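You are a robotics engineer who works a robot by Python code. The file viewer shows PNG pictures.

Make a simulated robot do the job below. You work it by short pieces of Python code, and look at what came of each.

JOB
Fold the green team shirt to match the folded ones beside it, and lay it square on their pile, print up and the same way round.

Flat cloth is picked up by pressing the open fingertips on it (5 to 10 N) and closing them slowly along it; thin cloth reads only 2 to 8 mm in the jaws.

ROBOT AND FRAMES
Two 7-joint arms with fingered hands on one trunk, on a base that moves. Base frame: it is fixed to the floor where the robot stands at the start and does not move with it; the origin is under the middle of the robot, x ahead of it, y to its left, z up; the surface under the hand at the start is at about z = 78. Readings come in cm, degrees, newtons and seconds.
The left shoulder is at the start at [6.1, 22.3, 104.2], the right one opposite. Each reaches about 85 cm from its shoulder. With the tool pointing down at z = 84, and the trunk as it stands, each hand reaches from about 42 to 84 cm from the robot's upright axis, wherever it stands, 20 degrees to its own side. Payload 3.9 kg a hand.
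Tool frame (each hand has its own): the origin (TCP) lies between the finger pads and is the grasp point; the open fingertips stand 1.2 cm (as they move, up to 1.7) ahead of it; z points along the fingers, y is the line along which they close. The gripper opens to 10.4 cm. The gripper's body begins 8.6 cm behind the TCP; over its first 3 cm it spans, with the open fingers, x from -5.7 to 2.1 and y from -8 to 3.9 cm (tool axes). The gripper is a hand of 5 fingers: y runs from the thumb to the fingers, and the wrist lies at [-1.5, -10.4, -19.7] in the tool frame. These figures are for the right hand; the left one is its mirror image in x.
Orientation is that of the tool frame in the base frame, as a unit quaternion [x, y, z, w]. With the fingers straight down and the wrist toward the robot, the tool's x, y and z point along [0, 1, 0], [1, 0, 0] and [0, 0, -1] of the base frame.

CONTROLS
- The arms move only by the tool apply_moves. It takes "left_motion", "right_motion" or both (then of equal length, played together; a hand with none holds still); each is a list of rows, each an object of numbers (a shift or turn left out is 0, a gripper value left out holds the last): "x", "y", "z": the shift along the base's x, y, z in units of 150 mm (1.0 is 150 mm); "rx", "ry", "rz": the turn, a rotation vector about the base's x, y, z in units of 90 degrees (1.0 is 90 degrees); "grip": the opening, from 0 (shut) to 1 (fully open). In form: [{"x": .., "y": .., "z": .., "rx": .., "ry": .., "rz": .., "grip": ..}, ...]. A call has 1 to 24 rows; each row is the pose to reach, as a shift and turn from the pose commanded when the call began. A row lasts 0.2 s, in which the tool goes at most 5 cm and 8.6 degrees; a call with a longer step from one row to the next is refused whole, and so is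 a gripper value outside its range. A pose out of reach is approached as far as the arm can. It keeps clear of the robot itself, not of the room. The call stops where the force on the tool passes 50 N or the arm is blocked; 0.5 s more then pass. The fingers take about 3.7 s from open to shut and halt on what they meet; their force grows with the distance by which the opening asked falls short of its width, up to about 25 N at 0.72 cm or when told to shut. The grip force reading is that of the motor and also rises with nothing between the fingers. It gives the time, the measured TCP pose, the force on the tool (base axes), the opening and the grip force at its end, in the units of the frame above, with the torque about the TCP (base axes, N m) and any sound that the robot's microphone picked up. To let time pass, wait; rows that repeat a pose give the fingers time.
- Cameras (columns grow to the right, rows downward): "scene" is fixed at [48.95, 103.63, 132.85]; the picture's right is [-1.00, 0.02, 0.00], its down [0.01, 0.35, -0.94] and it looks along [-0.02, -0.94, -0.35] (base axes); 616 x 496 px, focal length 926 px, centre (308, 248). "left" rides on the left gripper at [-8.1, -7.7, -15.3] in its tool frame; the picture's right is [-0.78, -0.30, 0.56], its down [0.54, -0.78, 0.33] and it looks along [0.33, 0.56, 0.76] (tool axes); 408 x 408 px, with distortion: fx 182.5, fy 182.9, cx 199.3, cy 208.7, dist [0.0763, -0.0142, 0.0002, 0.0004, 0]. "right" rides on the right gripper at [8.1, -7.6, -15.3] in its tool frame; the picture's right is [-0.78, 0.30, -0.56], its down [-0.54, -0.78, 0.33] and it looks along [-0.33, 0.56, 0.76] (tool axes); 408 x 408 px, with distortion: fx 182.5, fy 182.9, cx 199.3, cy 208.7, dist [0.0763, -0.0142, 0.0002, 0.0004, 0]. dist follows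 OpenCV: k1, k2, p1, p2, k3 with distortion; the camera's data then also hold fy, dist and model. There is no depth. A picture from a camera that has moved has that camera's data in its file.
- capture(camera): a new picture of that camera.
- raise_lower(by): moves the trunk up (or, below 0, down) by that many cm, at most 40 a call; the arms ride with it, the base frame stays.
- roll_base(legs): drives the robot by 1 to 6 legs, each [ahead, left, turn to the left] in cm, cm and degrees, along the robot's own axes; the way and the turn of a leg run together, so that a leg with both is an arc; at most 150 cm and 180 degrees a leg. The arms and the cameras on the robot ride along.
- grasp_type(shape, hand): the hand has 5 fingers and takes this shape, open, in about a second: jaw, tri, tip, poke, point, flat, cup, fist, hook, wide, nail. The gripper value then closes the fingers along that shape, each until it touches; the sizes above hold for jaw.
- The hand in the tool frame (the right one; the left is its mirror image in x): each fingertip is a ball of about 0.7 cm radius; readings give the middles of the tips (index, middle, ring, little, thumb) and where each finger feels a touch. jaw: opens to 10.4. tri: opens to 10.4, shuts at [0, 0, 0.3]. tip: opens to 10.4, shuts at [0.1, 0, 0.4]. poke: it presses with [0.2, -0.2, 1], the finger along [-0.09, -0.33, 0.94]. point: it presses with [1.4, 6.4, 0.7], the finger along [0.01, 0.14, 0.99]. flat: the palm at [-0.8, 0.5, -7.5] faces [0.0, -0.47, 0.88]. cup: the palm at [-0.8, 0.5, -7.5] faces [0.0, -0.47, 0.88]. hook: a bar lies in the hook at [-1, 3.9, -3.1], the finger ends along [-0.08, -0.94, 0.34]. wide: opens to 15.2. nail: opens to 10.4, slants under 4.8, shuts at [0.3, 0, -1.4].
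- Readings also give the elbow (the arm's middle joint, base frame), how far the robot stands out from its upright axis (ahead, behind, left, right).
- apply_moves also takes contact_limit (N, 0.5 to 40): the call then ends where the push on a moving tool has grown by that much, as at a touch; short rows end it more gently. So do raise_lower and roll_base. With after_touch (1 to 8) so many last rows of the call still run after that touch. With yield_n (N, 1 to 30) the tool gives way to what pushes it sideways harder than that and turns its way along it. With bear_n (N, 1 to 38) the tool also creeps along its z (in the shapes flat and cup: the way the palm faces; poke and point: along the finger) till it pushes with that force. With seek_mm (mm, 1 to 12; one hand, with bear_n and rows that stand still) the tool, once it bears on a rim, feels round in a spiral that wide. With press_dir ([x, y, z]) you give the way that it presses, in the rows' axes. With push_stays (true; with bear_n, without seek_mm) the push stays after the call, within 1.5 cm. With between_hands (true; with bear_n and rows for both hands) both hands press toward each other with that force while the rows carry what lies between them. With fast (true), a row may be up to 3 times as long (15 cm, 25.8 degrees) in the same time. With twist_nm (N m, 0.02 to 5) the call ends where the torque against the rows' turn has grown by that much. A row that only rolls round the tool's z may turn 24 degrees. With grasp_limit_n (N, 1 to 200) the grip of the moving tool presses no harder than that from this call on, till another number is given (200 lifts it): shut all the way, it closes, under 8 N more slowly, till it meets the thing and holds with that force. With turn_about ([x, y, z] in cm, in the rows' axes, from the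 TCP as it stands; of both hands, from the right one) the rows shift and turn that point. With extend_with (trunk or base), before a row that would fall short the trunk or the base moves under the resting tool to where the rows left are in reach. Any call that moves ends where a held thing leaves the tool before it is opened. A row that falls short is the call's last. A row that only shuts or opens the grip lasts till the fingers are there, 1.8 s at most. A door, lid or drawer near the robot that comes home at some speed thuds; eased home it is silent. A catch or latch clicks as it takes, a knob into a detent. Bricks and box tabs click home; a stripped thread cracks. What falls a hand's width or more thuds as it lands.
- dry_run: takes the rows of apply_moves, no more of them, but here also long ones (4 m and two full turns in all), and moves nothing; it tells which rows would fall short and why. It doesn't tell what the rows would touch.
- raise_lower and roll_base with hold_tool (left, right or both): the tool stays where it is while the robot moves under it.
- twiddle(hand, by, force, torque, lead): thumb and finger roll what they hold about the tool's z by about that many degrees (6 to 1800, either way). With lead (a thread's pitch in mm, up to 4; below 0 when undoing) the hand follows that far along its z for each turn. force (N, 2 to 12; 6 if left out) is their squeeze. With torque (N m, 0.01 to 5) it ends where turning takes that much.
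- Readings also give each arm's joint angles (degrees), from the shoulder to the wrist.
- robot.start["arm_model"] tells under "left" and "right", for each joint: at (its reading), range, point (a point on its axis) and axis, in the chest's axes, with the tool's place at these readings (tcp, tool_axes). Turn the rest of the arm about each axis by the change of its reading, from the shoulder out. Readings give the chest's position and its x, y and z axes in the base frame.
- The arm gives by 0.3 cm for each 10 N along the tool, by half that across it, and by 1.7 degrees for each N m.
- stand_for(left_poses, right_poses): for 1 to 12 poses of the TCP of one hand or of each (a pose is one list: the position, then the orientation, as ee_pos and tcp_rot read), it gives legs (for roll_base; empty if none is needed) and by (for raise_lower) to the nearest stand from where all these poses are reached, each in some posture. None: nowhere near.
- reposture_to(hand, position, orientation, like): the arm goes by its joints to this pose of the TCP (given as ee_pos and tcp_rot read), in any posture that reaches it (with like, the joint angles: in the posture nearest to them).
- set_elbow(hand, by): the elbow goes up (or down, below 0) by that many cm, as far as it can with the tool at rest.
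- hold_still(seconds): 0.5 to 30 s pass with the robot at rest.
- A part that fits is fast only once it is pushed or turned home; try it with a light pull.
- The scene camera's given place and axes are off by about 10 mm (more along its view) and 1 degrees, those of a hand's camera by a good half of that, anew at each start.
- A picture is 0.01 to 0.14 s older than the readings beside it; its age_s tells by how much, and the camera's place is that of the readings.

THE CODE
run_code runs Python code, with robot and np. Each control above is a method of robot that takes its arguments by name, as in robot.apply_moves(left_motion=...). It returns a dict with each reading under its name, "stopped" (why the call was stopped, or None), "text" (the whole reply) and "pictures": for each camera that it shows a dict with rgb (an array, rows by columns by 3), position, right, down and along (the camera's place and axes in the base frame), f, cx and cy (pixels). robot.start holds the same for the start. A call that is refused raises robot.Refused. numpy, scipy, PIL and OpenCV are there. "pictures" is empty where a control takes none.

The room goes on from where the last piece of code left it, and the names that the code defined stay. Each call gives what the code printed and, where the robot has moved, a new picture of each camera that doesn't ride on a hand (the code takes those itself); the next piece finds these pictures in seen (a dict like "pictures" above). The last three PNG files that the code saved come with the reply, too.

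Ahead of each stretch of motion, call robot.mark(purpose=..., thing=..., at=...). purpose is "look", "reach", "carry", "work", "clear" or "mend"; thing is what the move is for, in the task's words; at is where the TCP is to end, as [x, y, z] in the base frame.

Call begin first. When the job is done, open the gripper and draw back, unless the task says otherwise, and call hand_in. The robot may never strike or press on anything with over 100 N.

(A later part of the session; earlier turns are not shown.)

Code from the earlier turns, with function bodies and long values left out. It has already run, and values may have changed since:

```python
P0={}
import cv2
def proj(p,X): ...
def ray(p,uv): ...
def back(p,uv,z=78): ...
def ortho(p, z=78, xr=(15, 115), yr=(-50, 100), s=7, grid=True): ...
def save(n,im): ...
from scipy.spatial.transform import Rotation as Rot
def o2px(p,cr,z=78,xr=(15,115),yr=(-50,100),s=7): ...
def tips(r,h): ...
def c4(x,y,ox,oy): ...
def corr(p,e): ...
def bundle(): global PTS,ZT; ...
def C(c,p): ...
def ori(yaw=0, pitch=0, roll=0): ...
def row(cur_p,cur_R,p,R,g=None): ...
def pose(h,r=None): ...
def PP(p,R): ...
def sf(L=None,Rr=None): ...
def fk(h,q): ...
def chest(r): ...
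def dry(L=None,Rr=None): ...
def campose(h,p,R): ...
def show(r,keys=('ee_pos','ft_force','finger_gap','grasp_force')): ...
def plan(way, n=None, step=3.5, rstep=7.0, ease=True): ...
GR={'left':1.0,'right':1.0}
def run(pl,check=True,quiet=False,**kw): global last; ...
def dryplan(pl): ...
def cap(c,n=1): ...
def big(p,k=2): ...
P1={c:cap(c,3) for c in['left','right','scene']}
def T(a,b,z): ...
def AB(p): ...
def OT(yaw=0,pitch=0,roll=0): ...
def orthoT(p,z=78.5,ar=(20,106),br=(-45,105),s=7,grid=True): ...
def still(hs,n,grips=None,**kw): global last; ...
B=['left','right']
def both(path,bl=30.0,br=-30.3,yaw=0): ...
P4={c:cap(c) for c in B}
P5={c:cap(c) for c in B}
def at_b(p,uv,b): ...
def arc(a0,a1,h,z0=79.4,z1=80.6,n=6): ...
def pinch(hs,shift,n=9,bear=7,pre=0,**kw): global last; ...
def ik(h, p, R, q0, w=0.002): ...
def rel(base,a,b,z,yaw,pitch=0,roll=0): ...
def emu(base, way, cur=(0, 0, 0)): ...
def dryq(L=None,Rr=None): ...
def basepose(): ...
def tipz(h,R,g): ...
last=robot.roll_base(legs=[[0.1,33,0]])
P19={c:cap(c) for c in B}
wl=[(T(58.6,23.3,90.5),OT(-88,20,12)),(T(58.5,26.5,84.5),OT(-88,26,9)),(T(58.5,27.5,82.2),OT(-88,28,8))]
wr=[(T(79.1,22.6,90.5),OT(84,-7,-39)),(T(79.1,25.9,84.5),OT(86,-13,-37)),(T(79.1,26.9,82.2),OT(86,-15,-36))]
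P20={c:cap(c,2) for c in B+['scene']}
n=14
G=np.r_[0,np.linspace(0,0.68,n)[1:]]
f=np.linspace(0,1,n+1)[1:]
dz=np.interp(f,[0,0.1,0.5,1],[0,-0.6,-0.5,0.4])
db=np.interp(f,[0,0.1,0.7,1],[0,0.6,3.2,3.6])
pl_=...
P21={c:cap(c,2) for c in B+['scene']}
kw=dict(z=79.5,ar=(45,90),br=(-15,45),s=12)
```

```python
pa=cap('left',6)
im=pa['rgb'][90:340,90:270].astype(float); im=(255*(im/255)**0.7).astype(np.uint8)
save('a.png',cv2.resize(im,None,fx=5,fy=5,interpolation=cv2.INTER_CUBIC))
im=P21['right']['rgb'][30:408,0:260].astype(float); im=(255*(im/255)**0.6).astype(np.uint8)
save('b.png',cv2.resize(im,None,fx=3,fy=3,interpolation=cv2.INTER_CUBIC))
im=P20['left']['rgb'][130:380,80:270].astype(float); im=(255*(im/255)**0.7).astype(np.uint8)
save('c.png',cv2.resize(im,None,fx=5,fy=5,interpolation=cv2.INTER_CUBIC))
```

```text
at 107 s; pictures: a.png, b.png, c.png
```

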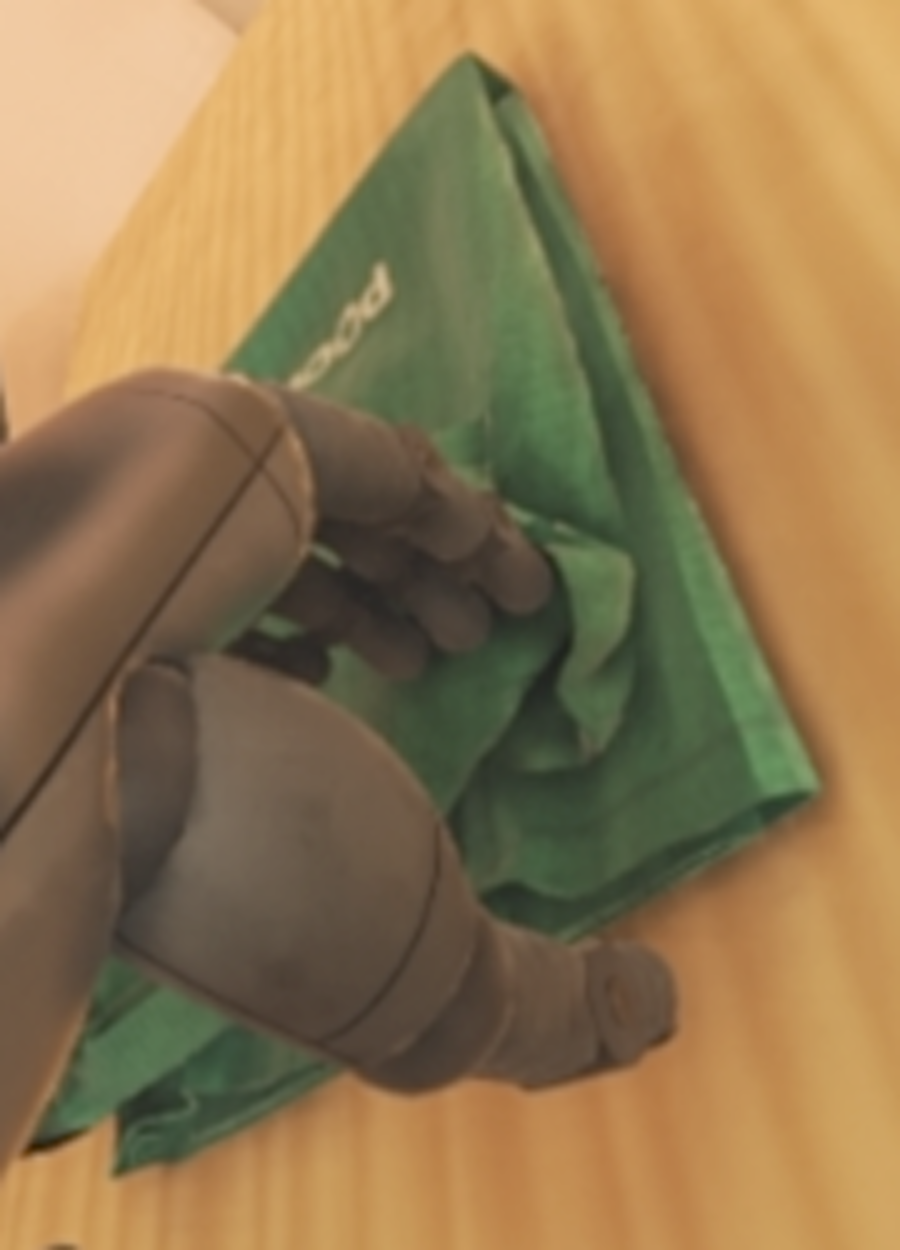

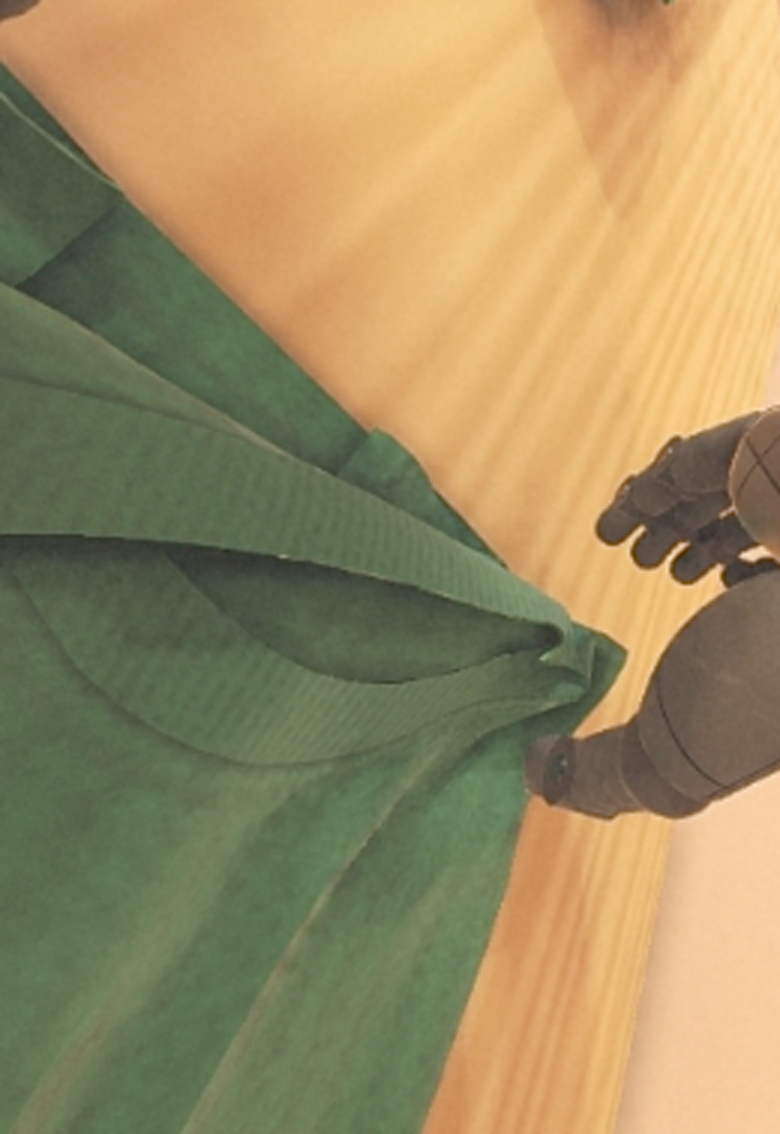

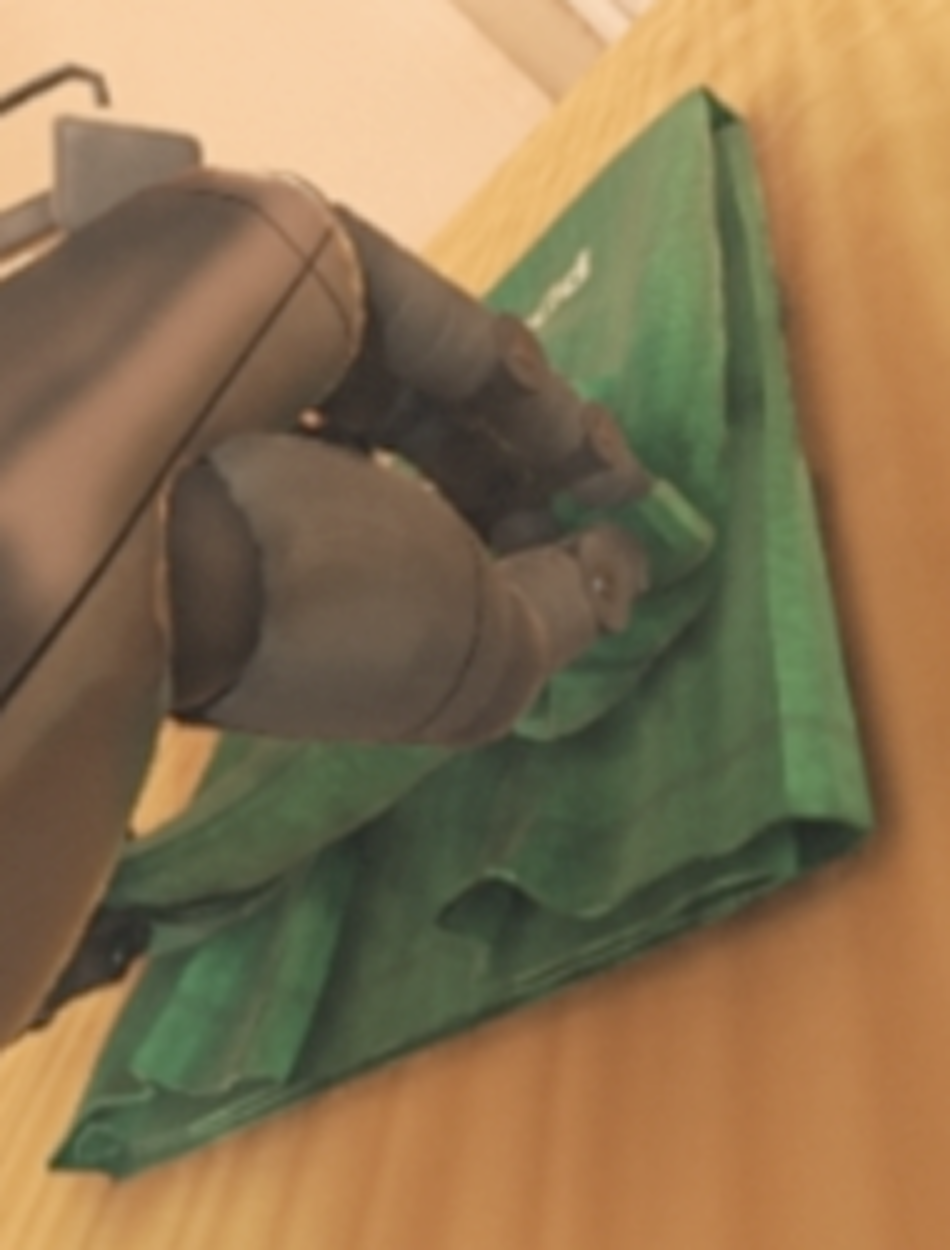

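```python
robot.mark(purpose='work',thing='green team shirt',at=T(59,38,90).tolist())
wl=[(T(58.6,31.8,81.5),OT(-88,0,7),0.68),(T(58.2,35.5,81.0),OT(-88,-3,6),0.68),(T(58.0,38.3,81.3),OT(-88,-3,6),0.68),(T(58,39,85),OT(-88,-3,6),0.68),(T(58,37,93),OT(-88,-6,6),0.68)]
wr=[(T(79.1,31.6,81.7),OT(86,3,-33),0.68),(T(79.3,34.8,81.2),OT(86,6,-36),0.68),(T(79.3,37.3,81.4),OT(86,6,-38),0.68),(T(78.5,37.5,85),OT(86,4,-38),0.68),(T(77,33,93),OT(86,0,-35),0.68)]
run(plan({'left':wl,'right':wr},step=1.5))
P22={c:cap(c,3) for c in B+['scene']}
def gam(im,g=0.7): return (255*(im/255.)**g).astype(np.uint8)
save('a.png',gam(np.hstack([big(P22['left']),big(P22['right'])])))
kw=dict(z=80,ar=(48,90),br=(-10,42),s=13)
save('b.png',gam(np.hstack([orthoT(C(c,P22[c]),**kw) for c in['right','left']])))
```

```text
stopped: None | clock 110.5
  left [[51.17, 45.6, 92.93], [-0.2, 0.0, -0.4], 7.2, 0.2] q [103, 37, -76, 89, 105, -77, -37]
  right [[70.36, 42.86, 92.96], [-0.3, 0.3, -0.1], 7.15, 0.3] q [102, 4, -80, 49, 89, -50, -56]
  left joints allow a turn about the tool's z of: [100.0, -190.0] | right joints allow a turn about the tool's z of: [60.0, -20.0] | trunk travel left (down, up): [-16.7, 22.4] | robot x, y, heading: [-2.12, 32.27, 3.5] | chest position: [0.43, 32.47, 104.92]
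at 111 s; pictures: scene, a.png, b.png
```

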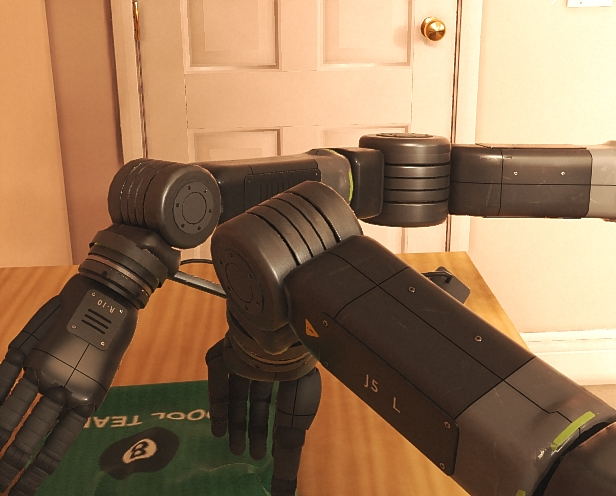

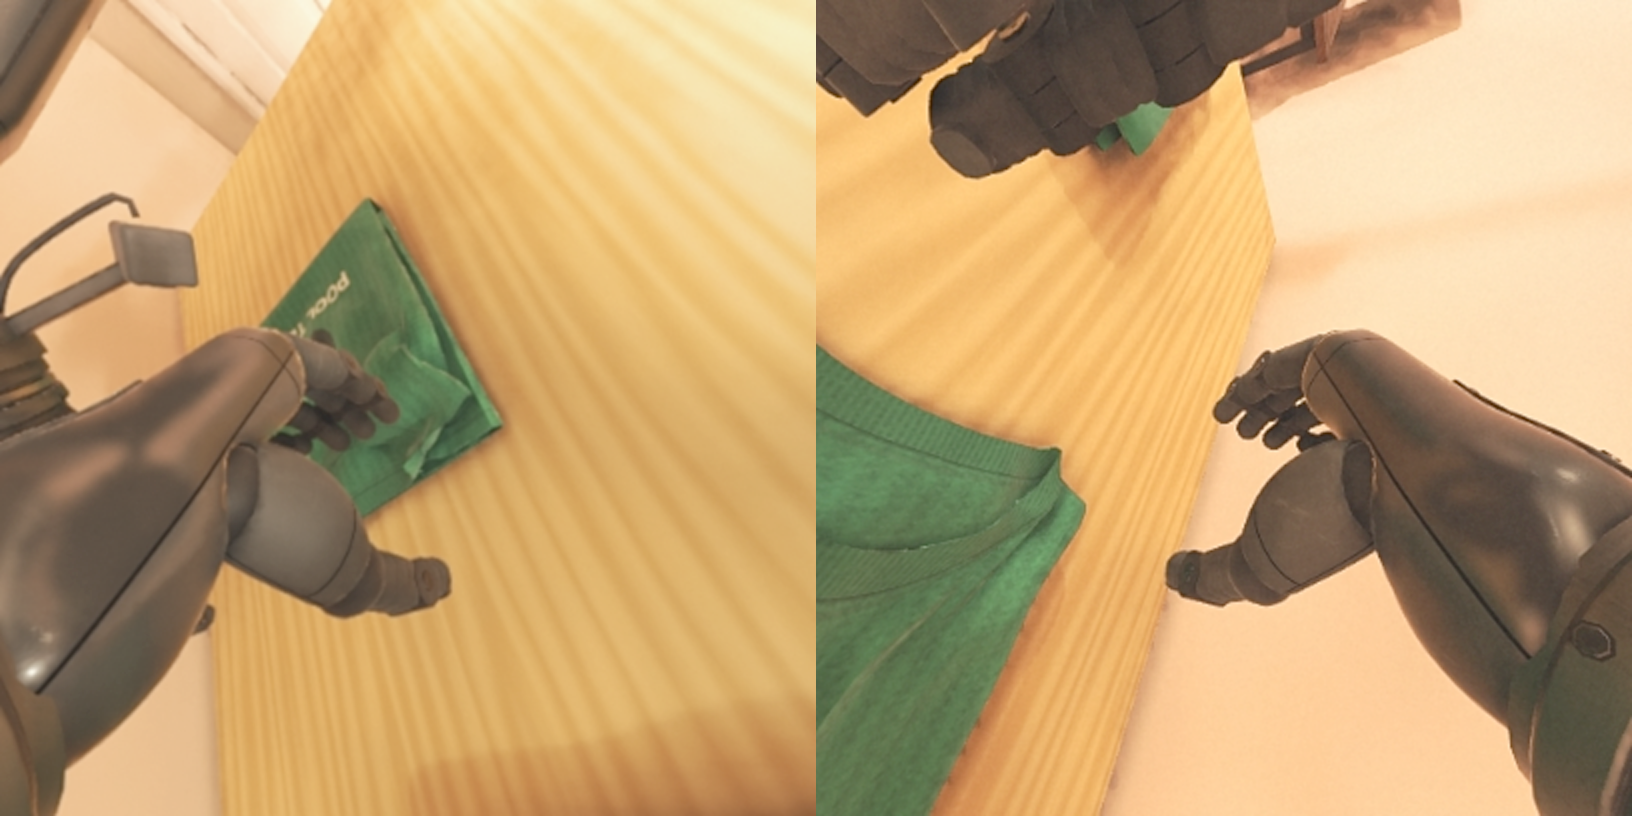

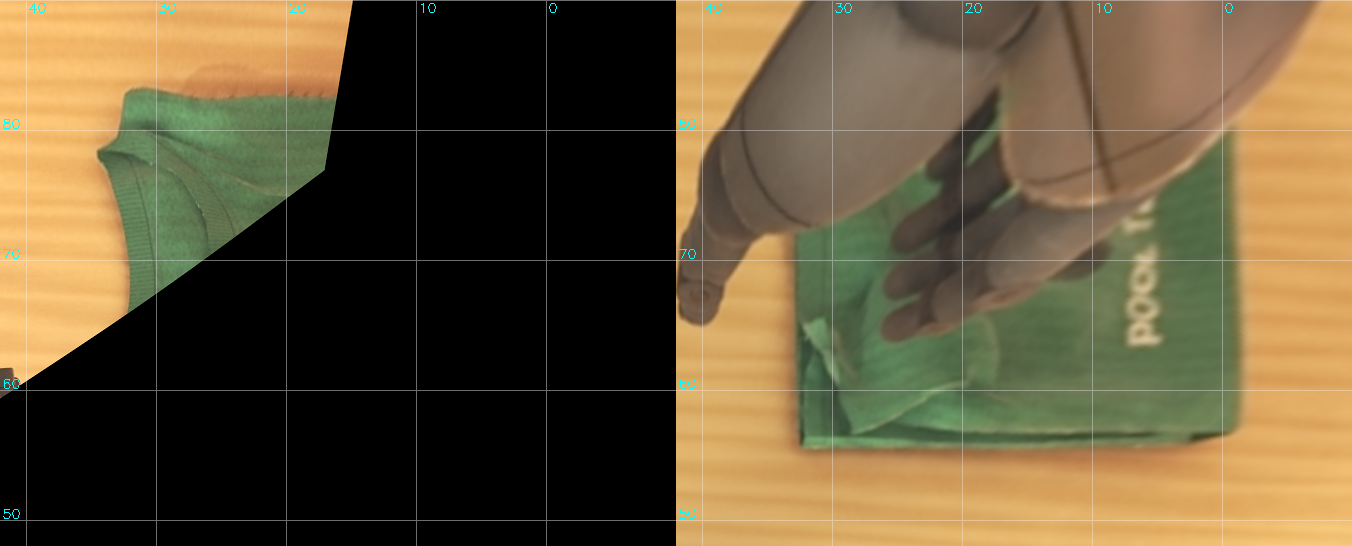

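```python
robot.mark(purpose='reach',thing='green team shirt',at=T(59,30,79.6).tolist())
RLo=OT(-88,3.5,5); RRo=OT(87,-0.5,-30)
run(plan({'left':[(T(58.7,31,86),RLo,0.66),(T(58.9,30.0,80.6),RLo,0.66)],'right':[(T(78.8,31.3,86),OT(87,0,-32),0.72),(T(79.3,30.8,80.6),RRo,0.72)]},step=2.5))
still(B,7,bear_n=8,press_dir=[0,0,-1])
P23={c:cap(c,2) for c in B}
save('a.png',gam(np.hstack([big(P23['left']),big(P23['right'])])))
for h in B: print(AB(pose(h)[0]).round(1),AB(tips(last,h)).round(1))
```

```text
stopped: None | clock 112.4
  left [[52.46, 38.65, 80.62], [-0.1, 0.0, 0.0], 7.0, 0.0] q [88, 32, -79, 87, 100, -58, -41]
  right [[72.85, 40.77, 80.5], [-0.2, 0.2, 0.4], 7.6, 0.1] q [91, -3, -74, 26, 95, -49, -79]
  left joints allow a turn about the tool's z of: [100.0, -170.0] | right joints allow a turn about the tool's z of: [20.0, 0.0] | trunk travel left (down, up): [-16.7, 22.4] | robot x, y, heading: [-2.12, 32.27, 3.5] | chest position: [0.47, 32.44, 104.86]
stopped: None | clock 114.6
  left [[52.42, 38.62, 79.68], [-0.7, -0.4, 6.7], 6.95, 0.0] q [86, 32, -79, 87, 100, -57, -42]
  right [[72.75, 40.88, 79.55], [-0.6, 0.7, 8.3], 7.55, 0.0] q [91, -5, -73, 22, 95, -49, -81]
  left_mean force: [-0.35, -0.34, 3.82] | right_mean force: [-0.17, 0.17, 3.86] | right_touch: [[0.99, 4.8, 1.13], -, -, -, -] | left joints allow a turn about the tool's z of: [100.0, -160.0] | right joints allow a turn about the tool's z of: [20.0, 0.0] | trunk travel left (down, up): [-16.7, 22.4] | robot x, y, heading: [-2.12, 32.27, 3.5] | chest position: [0.25, 32.46, 104.87]
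[58.8 29.9 79.7] [[58.3 25.7 79.5]
 [60.1 25.9 79.7]
 [61.8 25.8 80.3]
 [63.1 25.9 81.7]
 [58.7 34.1 79.1]]
[79.2 30.9 79.6] [[79.2 35.3 78.8]
 [80.7 35.2 79.7]
 [81.9 35.2 80.9]
 [82.5 35.4 82.8]
 [79.3 26.2 79.5]]
at 117 s; pictures: scene, a.png
```

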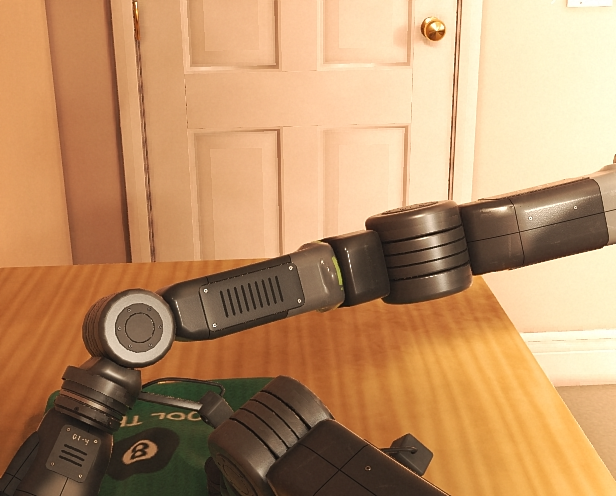

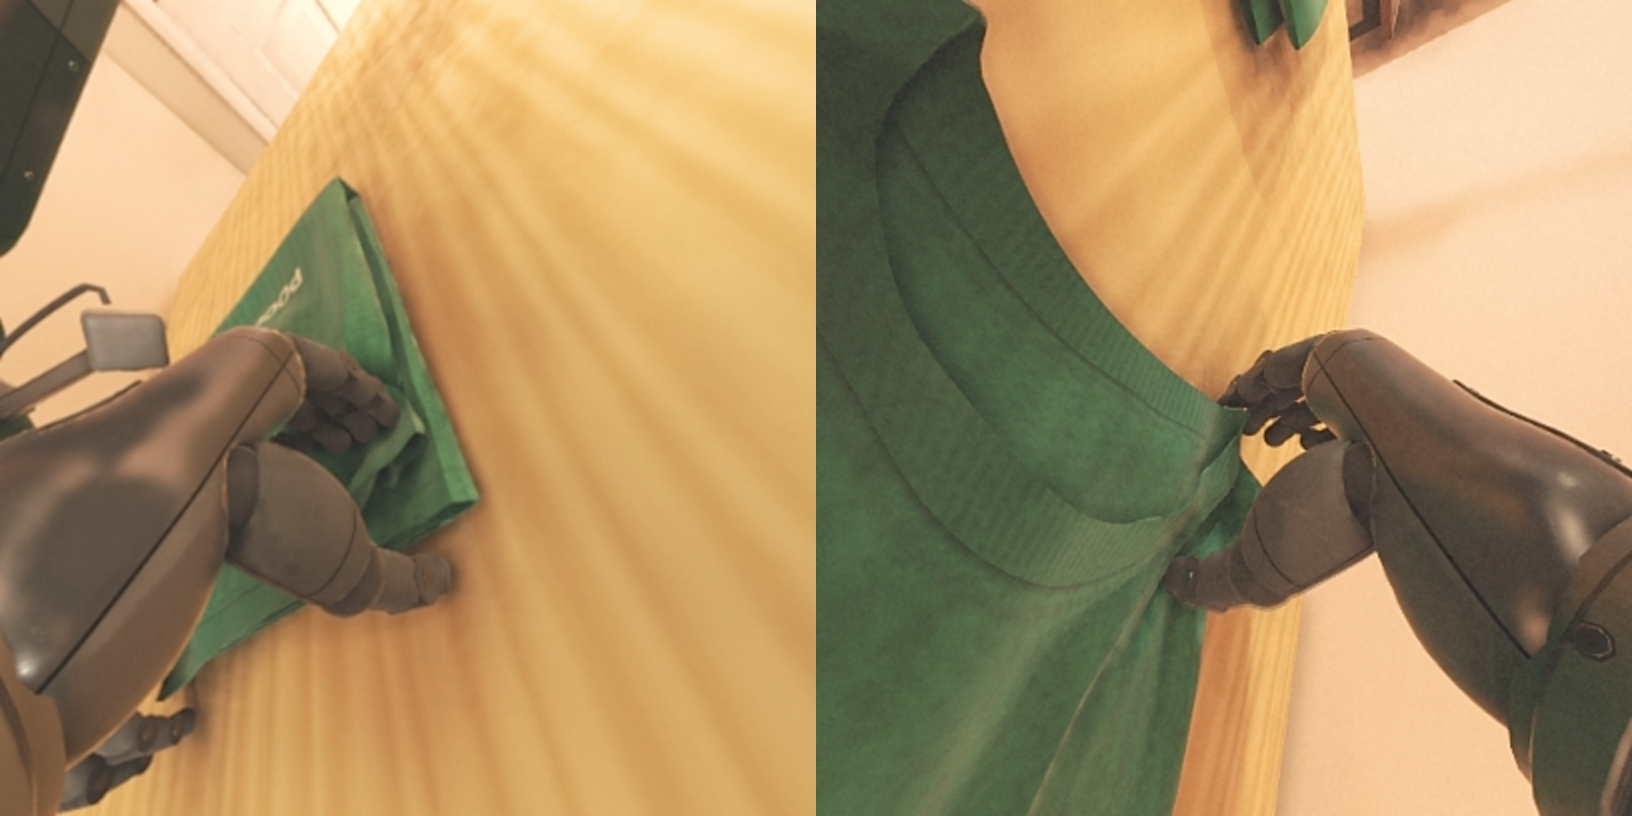

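```python
robot.mark(purpose='work',thing='green team shirt',at=T(59,27,79.7).tolist())
n=15; args={}
for h,sh,dp0,dp1 in [('left',3.0,2.5,8.0),('right',-3.2,0,-4.0)]:
    ax=pose(h)[1].apply([0,1,0]); ax[2]=0; ax/=np.linalg.norm(ax); rv=np.cross(ax,[0,0,1])  # +pitch lifts the fingers' side
    rows=[]
    for i in range(0,n+2):
        f=min(i/n,1); d=ax*sh*f/15; r=rv*(dp0+(dp1-dp0)*f)/90
        rows.append(dict(x=float(d[0]),y=float(d[1]),rx=float(r[0]),ry=float(r[1]),grip=float(GR[h]*(1-f))))
    args[h+'_motion']=rows; print(h,Rot.from_rotvec(rv*0.1).apply(ax)); GR[h]=0.0
last=robot.apply_moves(**args,bear_n=8,press_dir=[0,0,-1]); show(last)
P24={c:cap(c,2) for c in B}
save('a.png',gam(np.hstack([big(P24['left']),big(P24['right'])])))
for h in B: print(AB(pose(h)[0]).round(1),AB(tips(last,h)).round(1))
```

```text
left [ 0.09809559 -0.99015683  0.09983342]
right [-0.01422479  0.99490248  0.09983342]
stopped: None | clock 121.2
  left [[52.82, 35.83, 79.81], [-0.3, 2.7, 8.8], 1.45, 25.5] q [82, 30, -75, 86, 102, -52, -45]
  right [[72.75, 37.93, 79.59], [0.4, 3.6, 9.3], 1.62, 25.0] q [91, 0, -75, 31, 92, -50, -77]
  right_touch: [[0.85, 1.89, 1.2], -, -, -, -] | left joints allow a turn about the tool's z of: [120.0, -180.0] | right joints allow a turn about the tool's z of: [20.0, 0.0] | trunk travel left (down, up): [-16.7, 22.4] | robot x, y, heading: [-2.12, 32.28, 3.5] | chest position: [0.24, 32.53, 104.87]
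[59.  27.1 79.8] [[58.6 25.5 79.7]
 [60.2 25.6 79.8]
 [61.8 26.1 80.2]
 [63.  26.5 81.7]
 [58.9 27.4 79.9]]
[79.1 27.9 79.6] [[79.  29.7 78.8]
 [80.3 29.5 79.8]
 [81.6 29.2 80.9]
 [82.2 29.3 82.6]
 [79.1 27.6 79.7]]
at 122 s; pictures: scene, a.png
```

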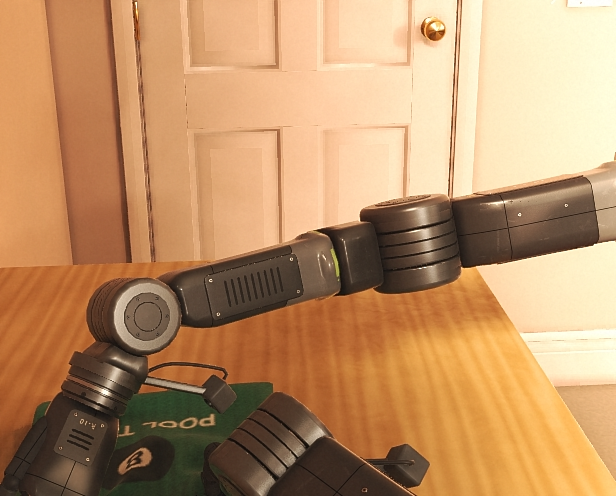

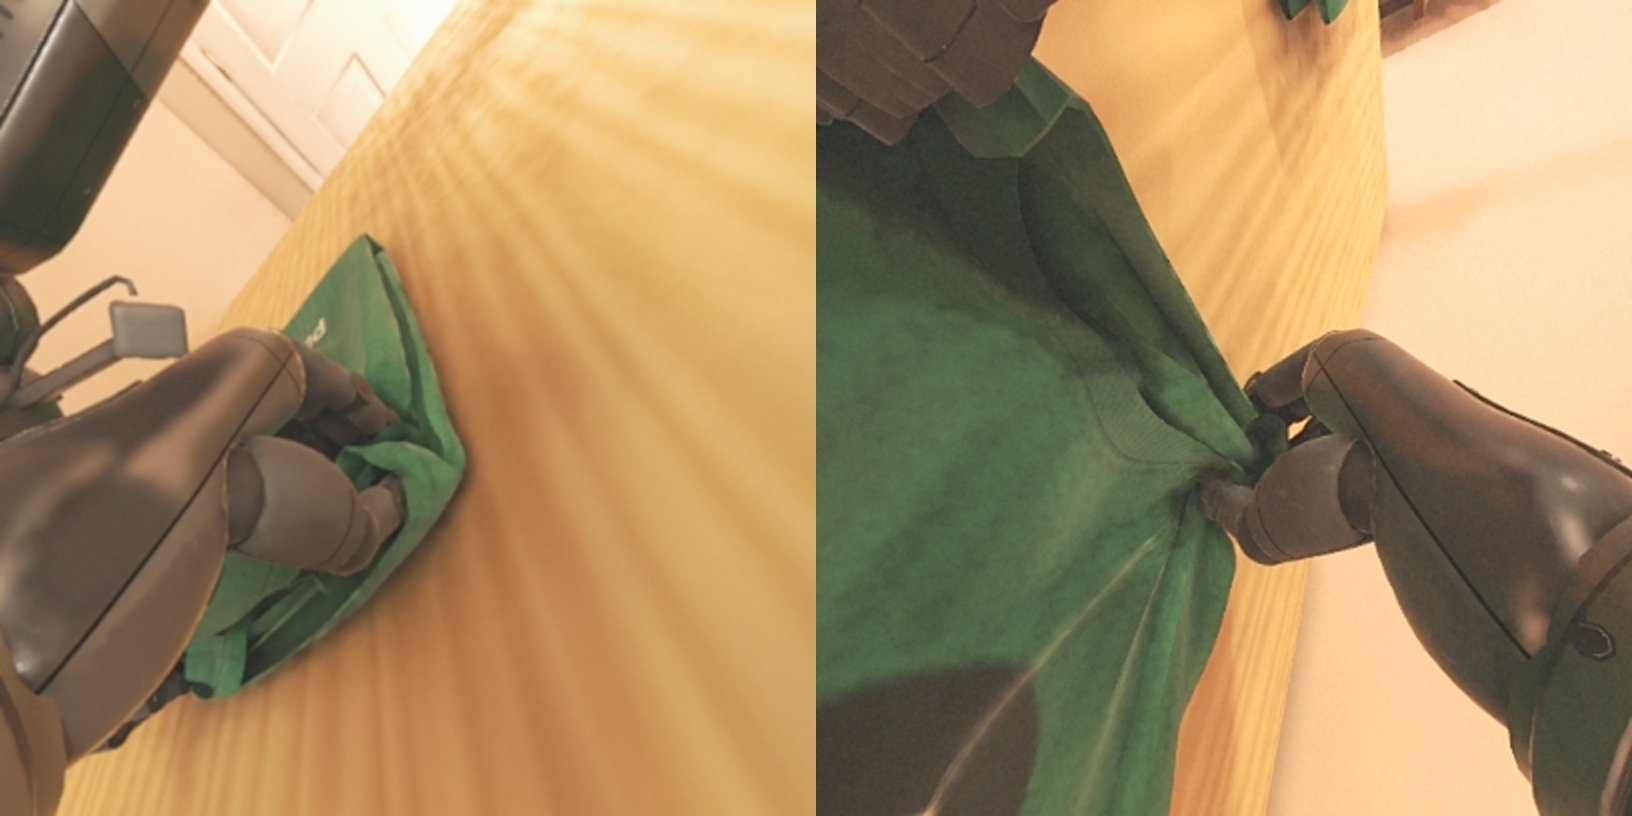

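```python
robot.mark(purpose='carry',thing='green team shirt',at=T(66.7,85,83.5).tolist())
run(plan({'left':[(T(58.9,26.6,84),OT(-88,10,6)),(T(57.5,24.5,92),OT(-88,6,10))],'right':[(T(79,27.4,84),OT(87,-3,-33)),(T(77.7,25.3,92),OT(87,0,-35))]},step=1.8))
P25={c:cap(c,2) for c in B}
save('a.png',gam(np.hstack([big(P25['left']),big(P25['right'])])))
```

```text
stopped: None | clock 125.0
  left [[51.39, 33.03, 91.38], [0.2, 0.1, -0.9], 0.75, 24.9] q [98, 27, -76, 92, 98, -61, -27]
  right [[71.65, 34.9, 91.31], [-0.3, -0.2, 0.0], 1.0, 11.1] q [98, 14, -75, 54, 90, -54, -64]
  left joints allow a turn about the tool's z of: [140.0, -190.0] | right joints allow a turn about the tool's z of: [50.0, -30.0] | trunk travel left (down, up): [-16.7, 22.4] | robot x, y, heading: [-2.12, 32.27, 3.5] | chest position: [0.52, 32.4, 104.76]
at 126 s; pictures: scene, a.png
```

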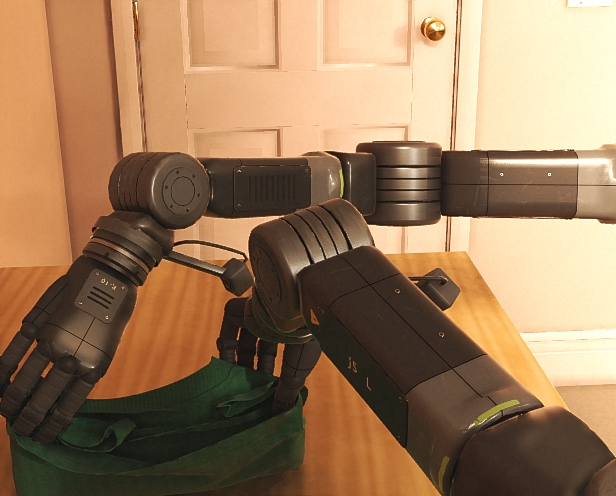

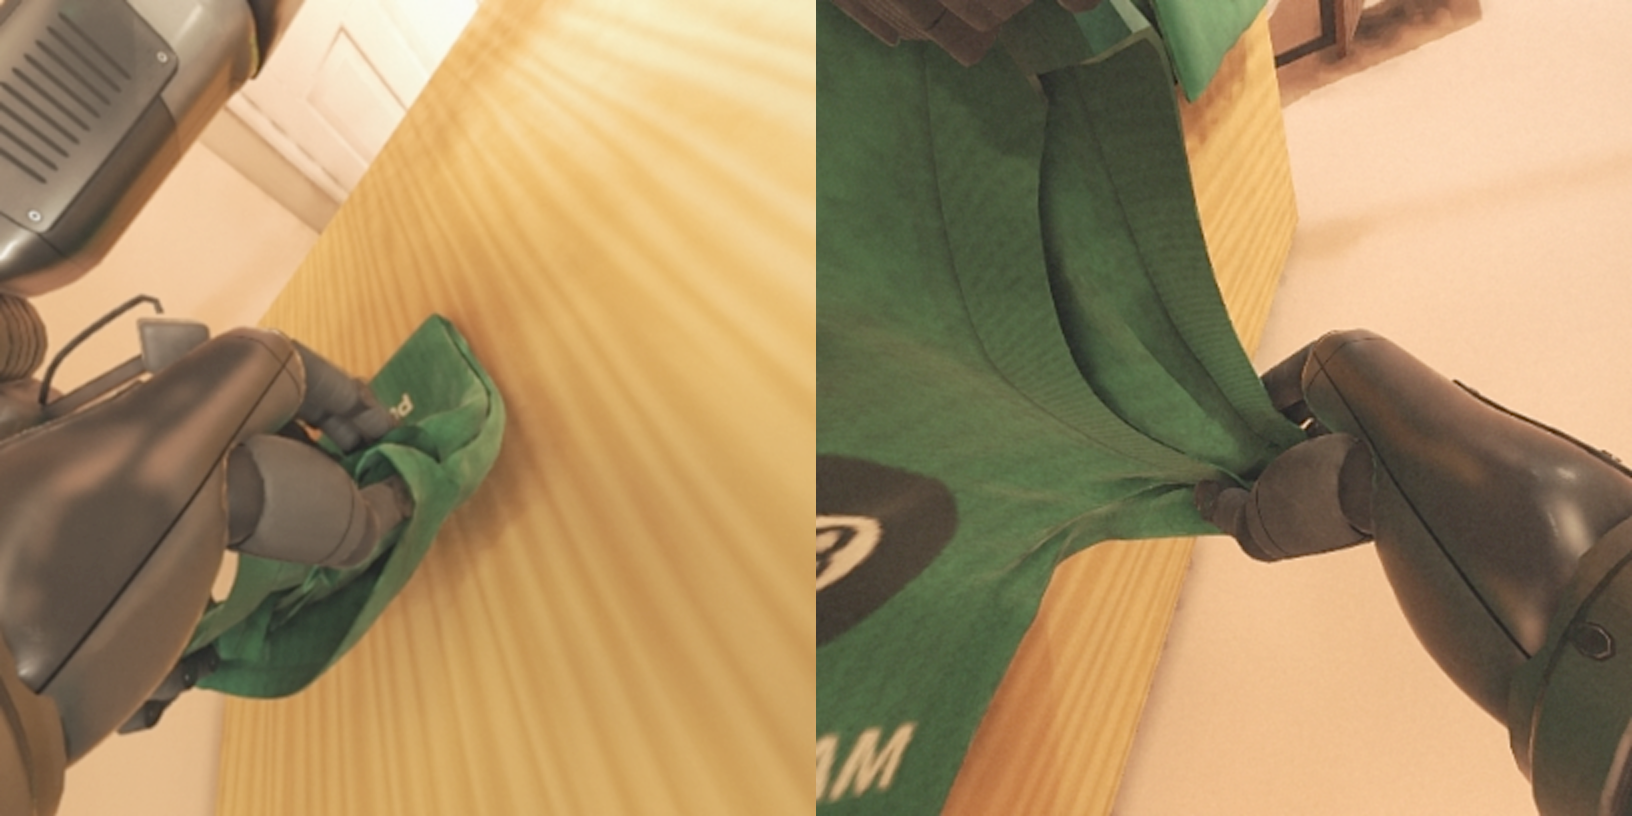

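```python
cur=basepose()
for b2 in [(4,58.5,0),(4,58.5,3.5),(4,62,3.5)]:
  for rr in [-22,-30]:
    LL=[(46.6,57,111,-88,0,10),(46.6,70,98,-88,10,8),(46.6,84,84,-88,22,6),(46.6,90,84,-88,22,6),(46.6,93,84,-88,10,6)]
    RR_=[(66.7,57.8,111,87,0,-35),(66.7,70.8,98,87,-3,rr-3),(66.7,84.8,84,87,-6,rr),(66.7,90.5,84,87,0,rr),(66.7,94,84,87,5,rr-5)]
    print(b2,rr,dryq(emu(b2,LL,cur),emu(b2,RR_,cur)))
run(plan({'left':[(T(54.5,24,102),OT(-88,2,12)),(T(46.6,25.5,111.5),OT(-88,0,10))],'right':[(T(74.7,24.8,102),OT(87,0,-38)),(T(66.8,26.3,111.5),OT(87,0,-35))]},step=1.8))
P26={c:cap(c,2) for c in B}
save('a.png',gam(np.hstack([big(P26['left']),big(P26['right'])])))
```

```text
(4, 58.5, 0) -22 right hand would fall short: row 3, 4, 5 (row 3: joint 2 at its end (1 is at the shoulder); short by 4.1 cm and 1.0 degrees; no clear posture reaches the last pose from here; it does with the base 7.1 cm ahead and 7.1 to the left and the trunk moved by -15.0
(4, 58.5, 0) -30 right hand would fall short: row 3, 4, 5 (row 3: joint 2 at its end (1 is at the shoulder); short by 1.6 cm and 0.0 degrees; no clear posture reaches the last pose from here; it does with the base 7.1 cm ahead and 7.1 to the left
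(4, 58.5, 3.5) -22 right hand would fall short: row 3, 4, 5 (row 3: joint 2 at its end (1 is at the shoulder); short by 0.9 cm and 0.0 degrees; no clear posture reaches the last pose from here; it does with the base 7.1 cm ahead and 7.1 to the left and the trunk moved by -15.0
(4, 58.5, 3.5) -30 right hand would fall short: row 4, 5 (row 4: joint 2 at its end (1 is at the shoulder); short by 3.8 cm and 4.0 degrees; no clear posture reaches the last pose from here; it does with the base 7.1 cm ahead and 7.1 to the left
(4, 62, 3.5) -22 right hand would fall short: row 4, 5 (row 4: joint 2 at its end (1 is at the shoulder); short by 1.3 cm and 1.0 degrees
(4, 62, 3.5) -30 right hand would fall short: row 5 (row 5: joint 2 at its end (1 is at the shoulder); short by 0.5 cm and 1.0 degrees
stopped: None | clock 129.4
  left [[40.57, 33.39, 111.49], [0.4, 0.0, -0.7], 0.65, 24.9] q [121, 25, -66, 96, 111, -81, -10]
  right [[60.64, 35.47, 111.51], [-0.1, -0.2, -0.1], 1.0, 11.3] q [117, 20, -71, 73, 93, -69, -42]
  left joints allow a turn about the tool's z of: [90.0, -190.0] | right joints allow a turn about the tool's z of: [40.0, -60.0] | trunk travel left (down, up): [-16.7, 22.4] | robot x, y, heading: [-2.12, 32.27, 3.5] | chest position: [0.36, 32.37, 104.96]
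at 131 s; pictures: scene, a.png
```

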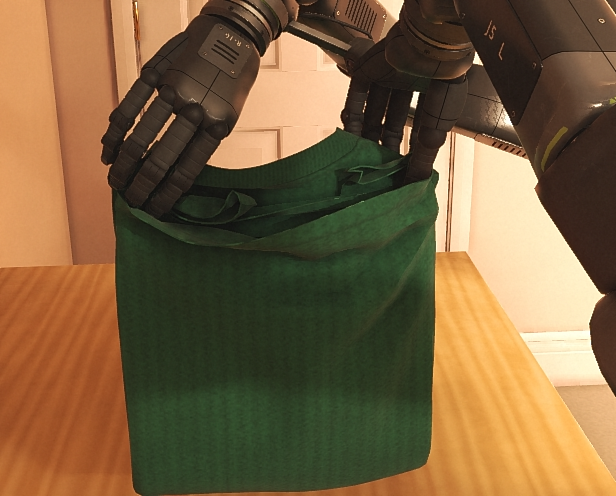

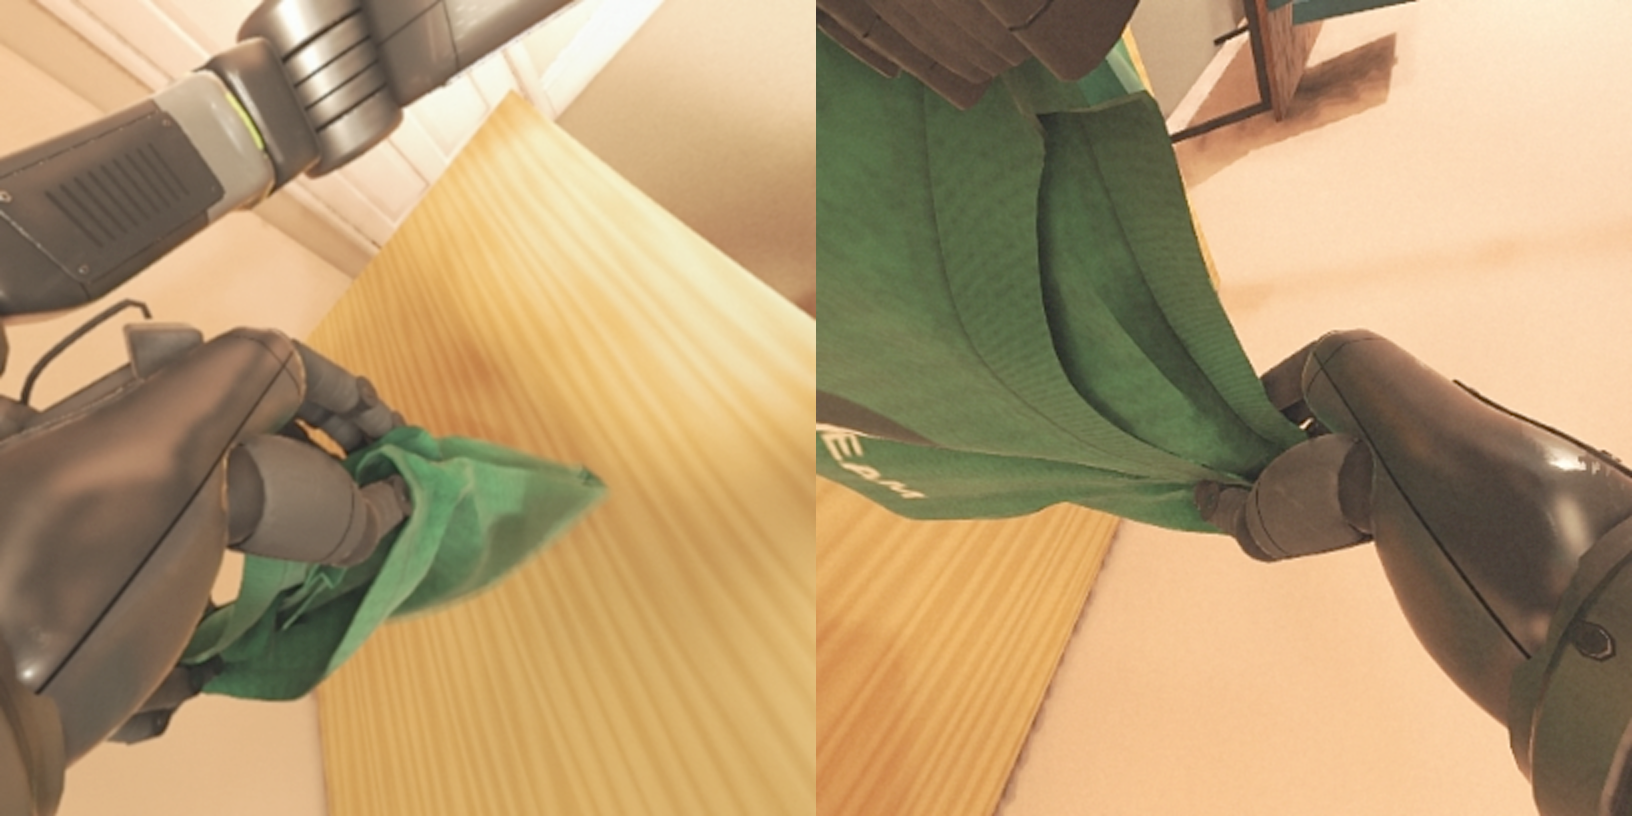

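```python
print(last['stands out'])
ZPRI=(78.35,0.1); bundle()
for n in PTS:
    if n.startswith('p_') or n in('hn','ball'): print(n,AB(PTS[n]).round(1))
ps=C('scene',cap('scene',2))
for nm,uv in dict(farbot=(135,492),nearbot=(428,464),fartop=(116,200),neartop=(438,178),mid=(280,490)).items(): print(nm,[at_b(ps,uv,b).round(1) for b in(25,27)])
cur=basepose()
for b2 in [(4,58.5,3.5),(2,59,8),(1,60,10),(0,60,14),(0,63,12)]:
  for yw,pt,rr in [(85,0,-28),(78,8,-28)]:
    LL=[(46.6,57,111,-88,0,10),(46.6,70,98,-88,10,8),(46.6,84,84,-88,12,6),(46.6,88,84,-88,12,6),(46.6,92,84,-88,10,6)]
    RR_=[(66.7,57.8,111,87,0,-35),(66.7,70.8,98,yw,pt,rr-3),(66.7,84.8,84,yw,pt,rr),(66.7,88.5,84,yw,pt+4,rr),(66.7,92.5,84,yw,pt+8,rr-3)]
    print(b2,(yw,pt,rr),dryq(emu(b2,LL,cur),emu(b2,RR_,cur)).split('; no clear')[0])
```

```text
[67.0, 42.0, 42.0, 40.0]
left [-0.02  0.27  0.97 -0.51 -0.17  0.11]
right [ 0.11  0.21  0.36 -0.45 -0.07  0.36]
scene [ 0.01 -0.04 -0.18 -0.34 -0.77  0.19]
z 78.391918456641 cost 11.039172215239807 147
ball [59.9 -6.5 78.4]
fap [84.1  2.5 78.4]
fc [ 68.8 -27.3  78.4]
fsh [ 81.8 -20.2  78.4]
fsi [89.   4.7 78.4]
fso [98.1 -8.  78.4]
hn [31.8 40.6 78.4]
nap [34.5 -0.4 78.4]
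nc [ 53.5 -28.3  78.4]
nsh [ 39.9 -23.3  78.4]
nsi [29.9  0.7 78.4]
nso [ 22.4 -13.2  78.4]
p_ball [47.4 80.3 81.8]
p_nr [35.4 64.4 81.7]
p_tM [56.6 75.5 80.9]
p_tP [39.9 73.9 81.2]
tM [50.9  0.2 78.4]
tP [67.8  1.2 78.4]
ball [ 63.3 -15.5  78.4]
hn [38.4 33.3 78.4]
p_ball [56.5 71.8 81.8]
p_nr [43.5 56.8 81.7]
p_tM [65.4 66.5 80.9]
p_tP [48.6 65.9 81.2]
farbot [array([70.2, 25. , 83.5]), array([69.9, 27. , 84.9])]
nearbot [array([43.9, 25. , 84.9]), array([44.3, 27. , 86.2])]
fartop [array([ 69.6,  25. , 110.7]), array([ 69.4,  27. , 111.3])]
neartop [array([ 44.1,  25. , 111.7]), array([ 44.5,  27. , 112.4])]
mid [array([57.3, 25. , 82.9]), array([57.3, 27. , 84.3])]
(4, 58.5, 3.5) (85, 0, -28) right hand would fall short: row 5 (row 5: joint 2 at its end (1 is at the shoulder); short by 3.7 cm and 4.0 degrees
(4, 58.5, 3.5) (78, 8, -28) right hand would fall short: row 5 (row 5: joint 2 at its end (1 is at the shoulder); short by 0.7 cm and 1.0 degrees
(2, 59, 8) (85, 0, -28) every row is in reach
(2, 59, 8) (78, 8, -28) every row is in reach
(1, 60, 10) (85, 0, -28) every row is in reach
(1, 60, 10) (78, 8, -28) every row is in reach
(0, 60, 14) (85, 0, -28) every row is in reach
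(0, 60, 14) (78, 8, -28) every row is in reach
(0, 63, 12) (85, 0, -28) every row is in reach
(0, 63, 12) (78, 8, -28) every row is in reach
at 131 s; pictures: scene
```

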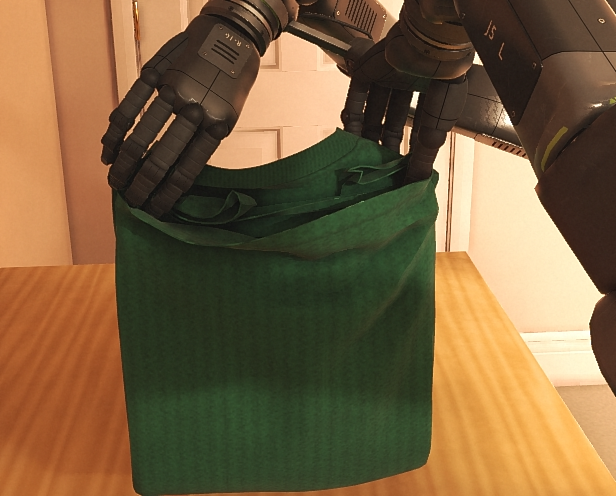

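```python
def tri(*pairs):
    A=np.zeros((3,3)); bb=np.zeros(3)
    for p,uv in pairs:
        d=ray(p,uv)[0]; d/=np.linalg.norm(d); M=np.eye(3)-np.outer(d,d); A+=M; bb+=M@p['position']
    X=np.linalg.solve(A,bb); return AB(X).round(1),[np.round(proj(p,X)-uv,1) for p,uv in pairs]
print('near bottom',tri((ps,(428,464)),(C('left',P26['left']),(301,242))))
print('far corner pile',tri((C('right',P21['right']),((1258-816)/2,62/2)),(C('left',P1['left']),(165+522/7,130+112/7))))
kw=dict(z=81.4,ar=(36,78),br=(48,98),s=12)
save('a.png',np.vstack([np.hstack([orthoT(C('left',p['left']),**kw) for p in pp]) for pp in[(P1,P4),(P5,P0)]]))
```

```text
near bottom (array([43.9, 23.5, 84. ]), [array([-4. , -1.7]), array([ 2.4, -0.1])])
far corner pile (array([70.7, 58.9, 80.3]), [array([-0.2, -0.2]), array([-0.1, -0.1])])
at 131 s; pictures: a.png
```

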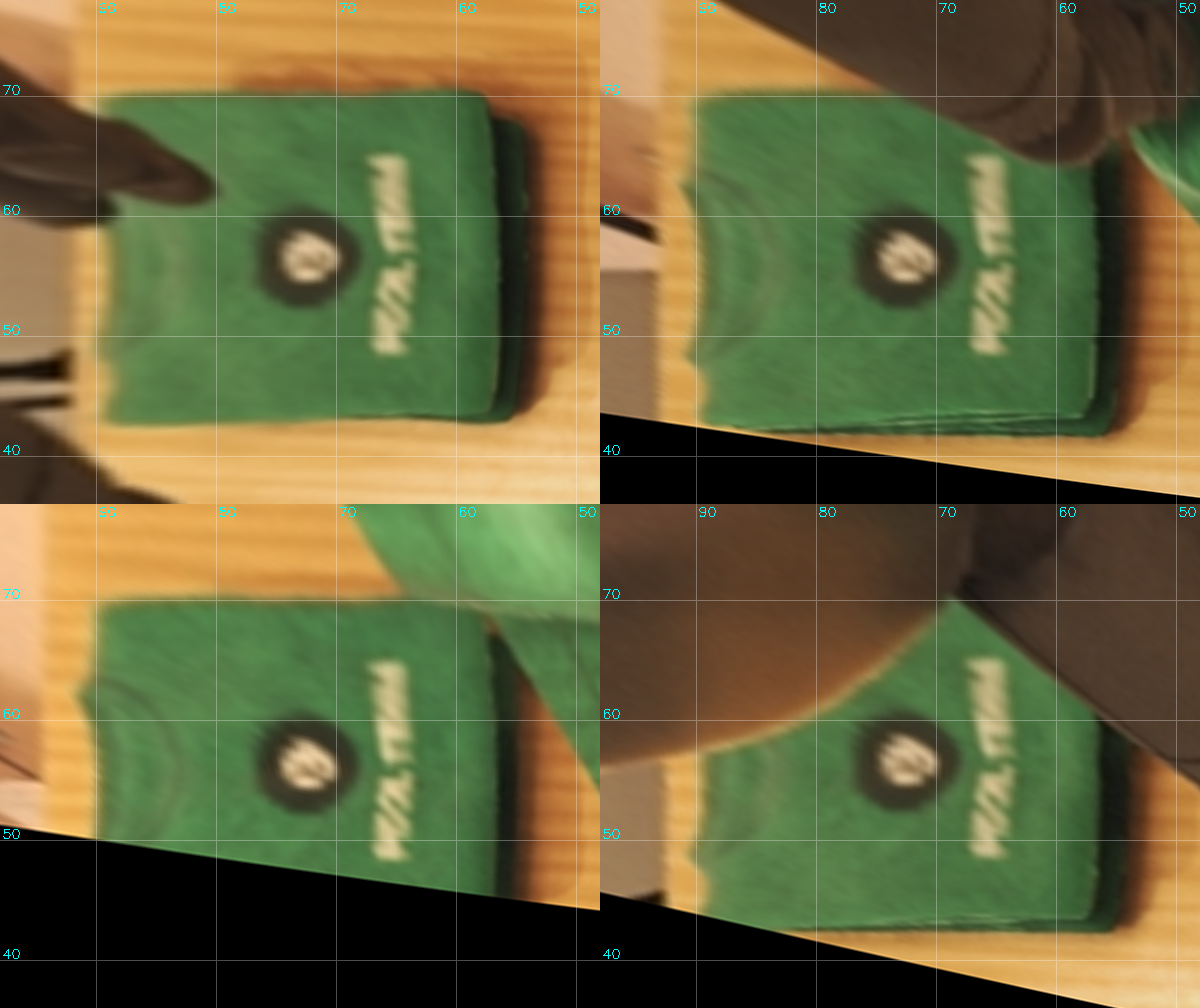

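```python
robot.mark(purpose='carry',thing='green team shirt',at=T(66.4,85.4,83.3).tolist())
last=robot.roll_base(legs=[[-0.5,28.0,0]]); show(last); print(basepose(),AB(pose('left')[0]),AB(pose('right')[0]))
if not last['stopped']:
    cur=basepose()
    last=robot.roll_base(legs=[[float(1-cur[0]),float(59-cur[1]),float(9-cur[2])]],hold_tool='both'); show(last); print(basepose(),AB(pose('left')[0]),AB(pose('right')[0]))
P27={c:cap(c,2) for c in B}
save('a.png',gam(np.hstack([big(P27['left']),big(P27['right'])])))
```

```text
stopped: None | clock 133.2
  left [[38.43, 61.54, 111.5], [0.4, 0.2, -0.9], 0.65, 25.2] q [121, 25, -66, 96, 111, -81, -10]
  right [[58.51, 63.6, 111.52], [-0.6, 0.1, -0.5], 1.0, 11.0] q [117, 20, -71, 73, 93, -69, -42]
  trunk travel left (down, up): [-16.8, 22.3] | robot x, y, heading: [-4.11, 60.01, 3.3] | chest position: [-1.76, 60.56, 104.97]
(np.float64(3.782669484610467), np.float64(54.93039151116799), -0.40000000000000036) [ 46.33273432  53.71199801 111.5       ] [ 66.50381649  54.47189544 111.52      ]
stopped: None | clock 135.9
  left [[38.42, 61.45, 111.47], [0.2, 0.1, -0.9], 0.65, 24.9] q [121, 6, -68, 77, 110, -79, -21]
  right [[58.48, 63.53, 111.53], [-0.5, 0.1, 0.0], 1.0, 11.8] q [116, 36, -70, 77, 93, -72, -45]
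  trunk travel left (down, up): [-16.9, 22.2] | robot x, y, heading: [-7.45, 64.34, 13.0] | chest position: [-5.16, 64.44, 105.02]
(np.float64(0.7290562143166978), np.float64(59.46690404785141), 9.3) [ 46.31694725  53.62283093 111.47      ] [ 66.46936176  54.40397731 111.53      ]
at 136 s; pictures: scene, a.png
```

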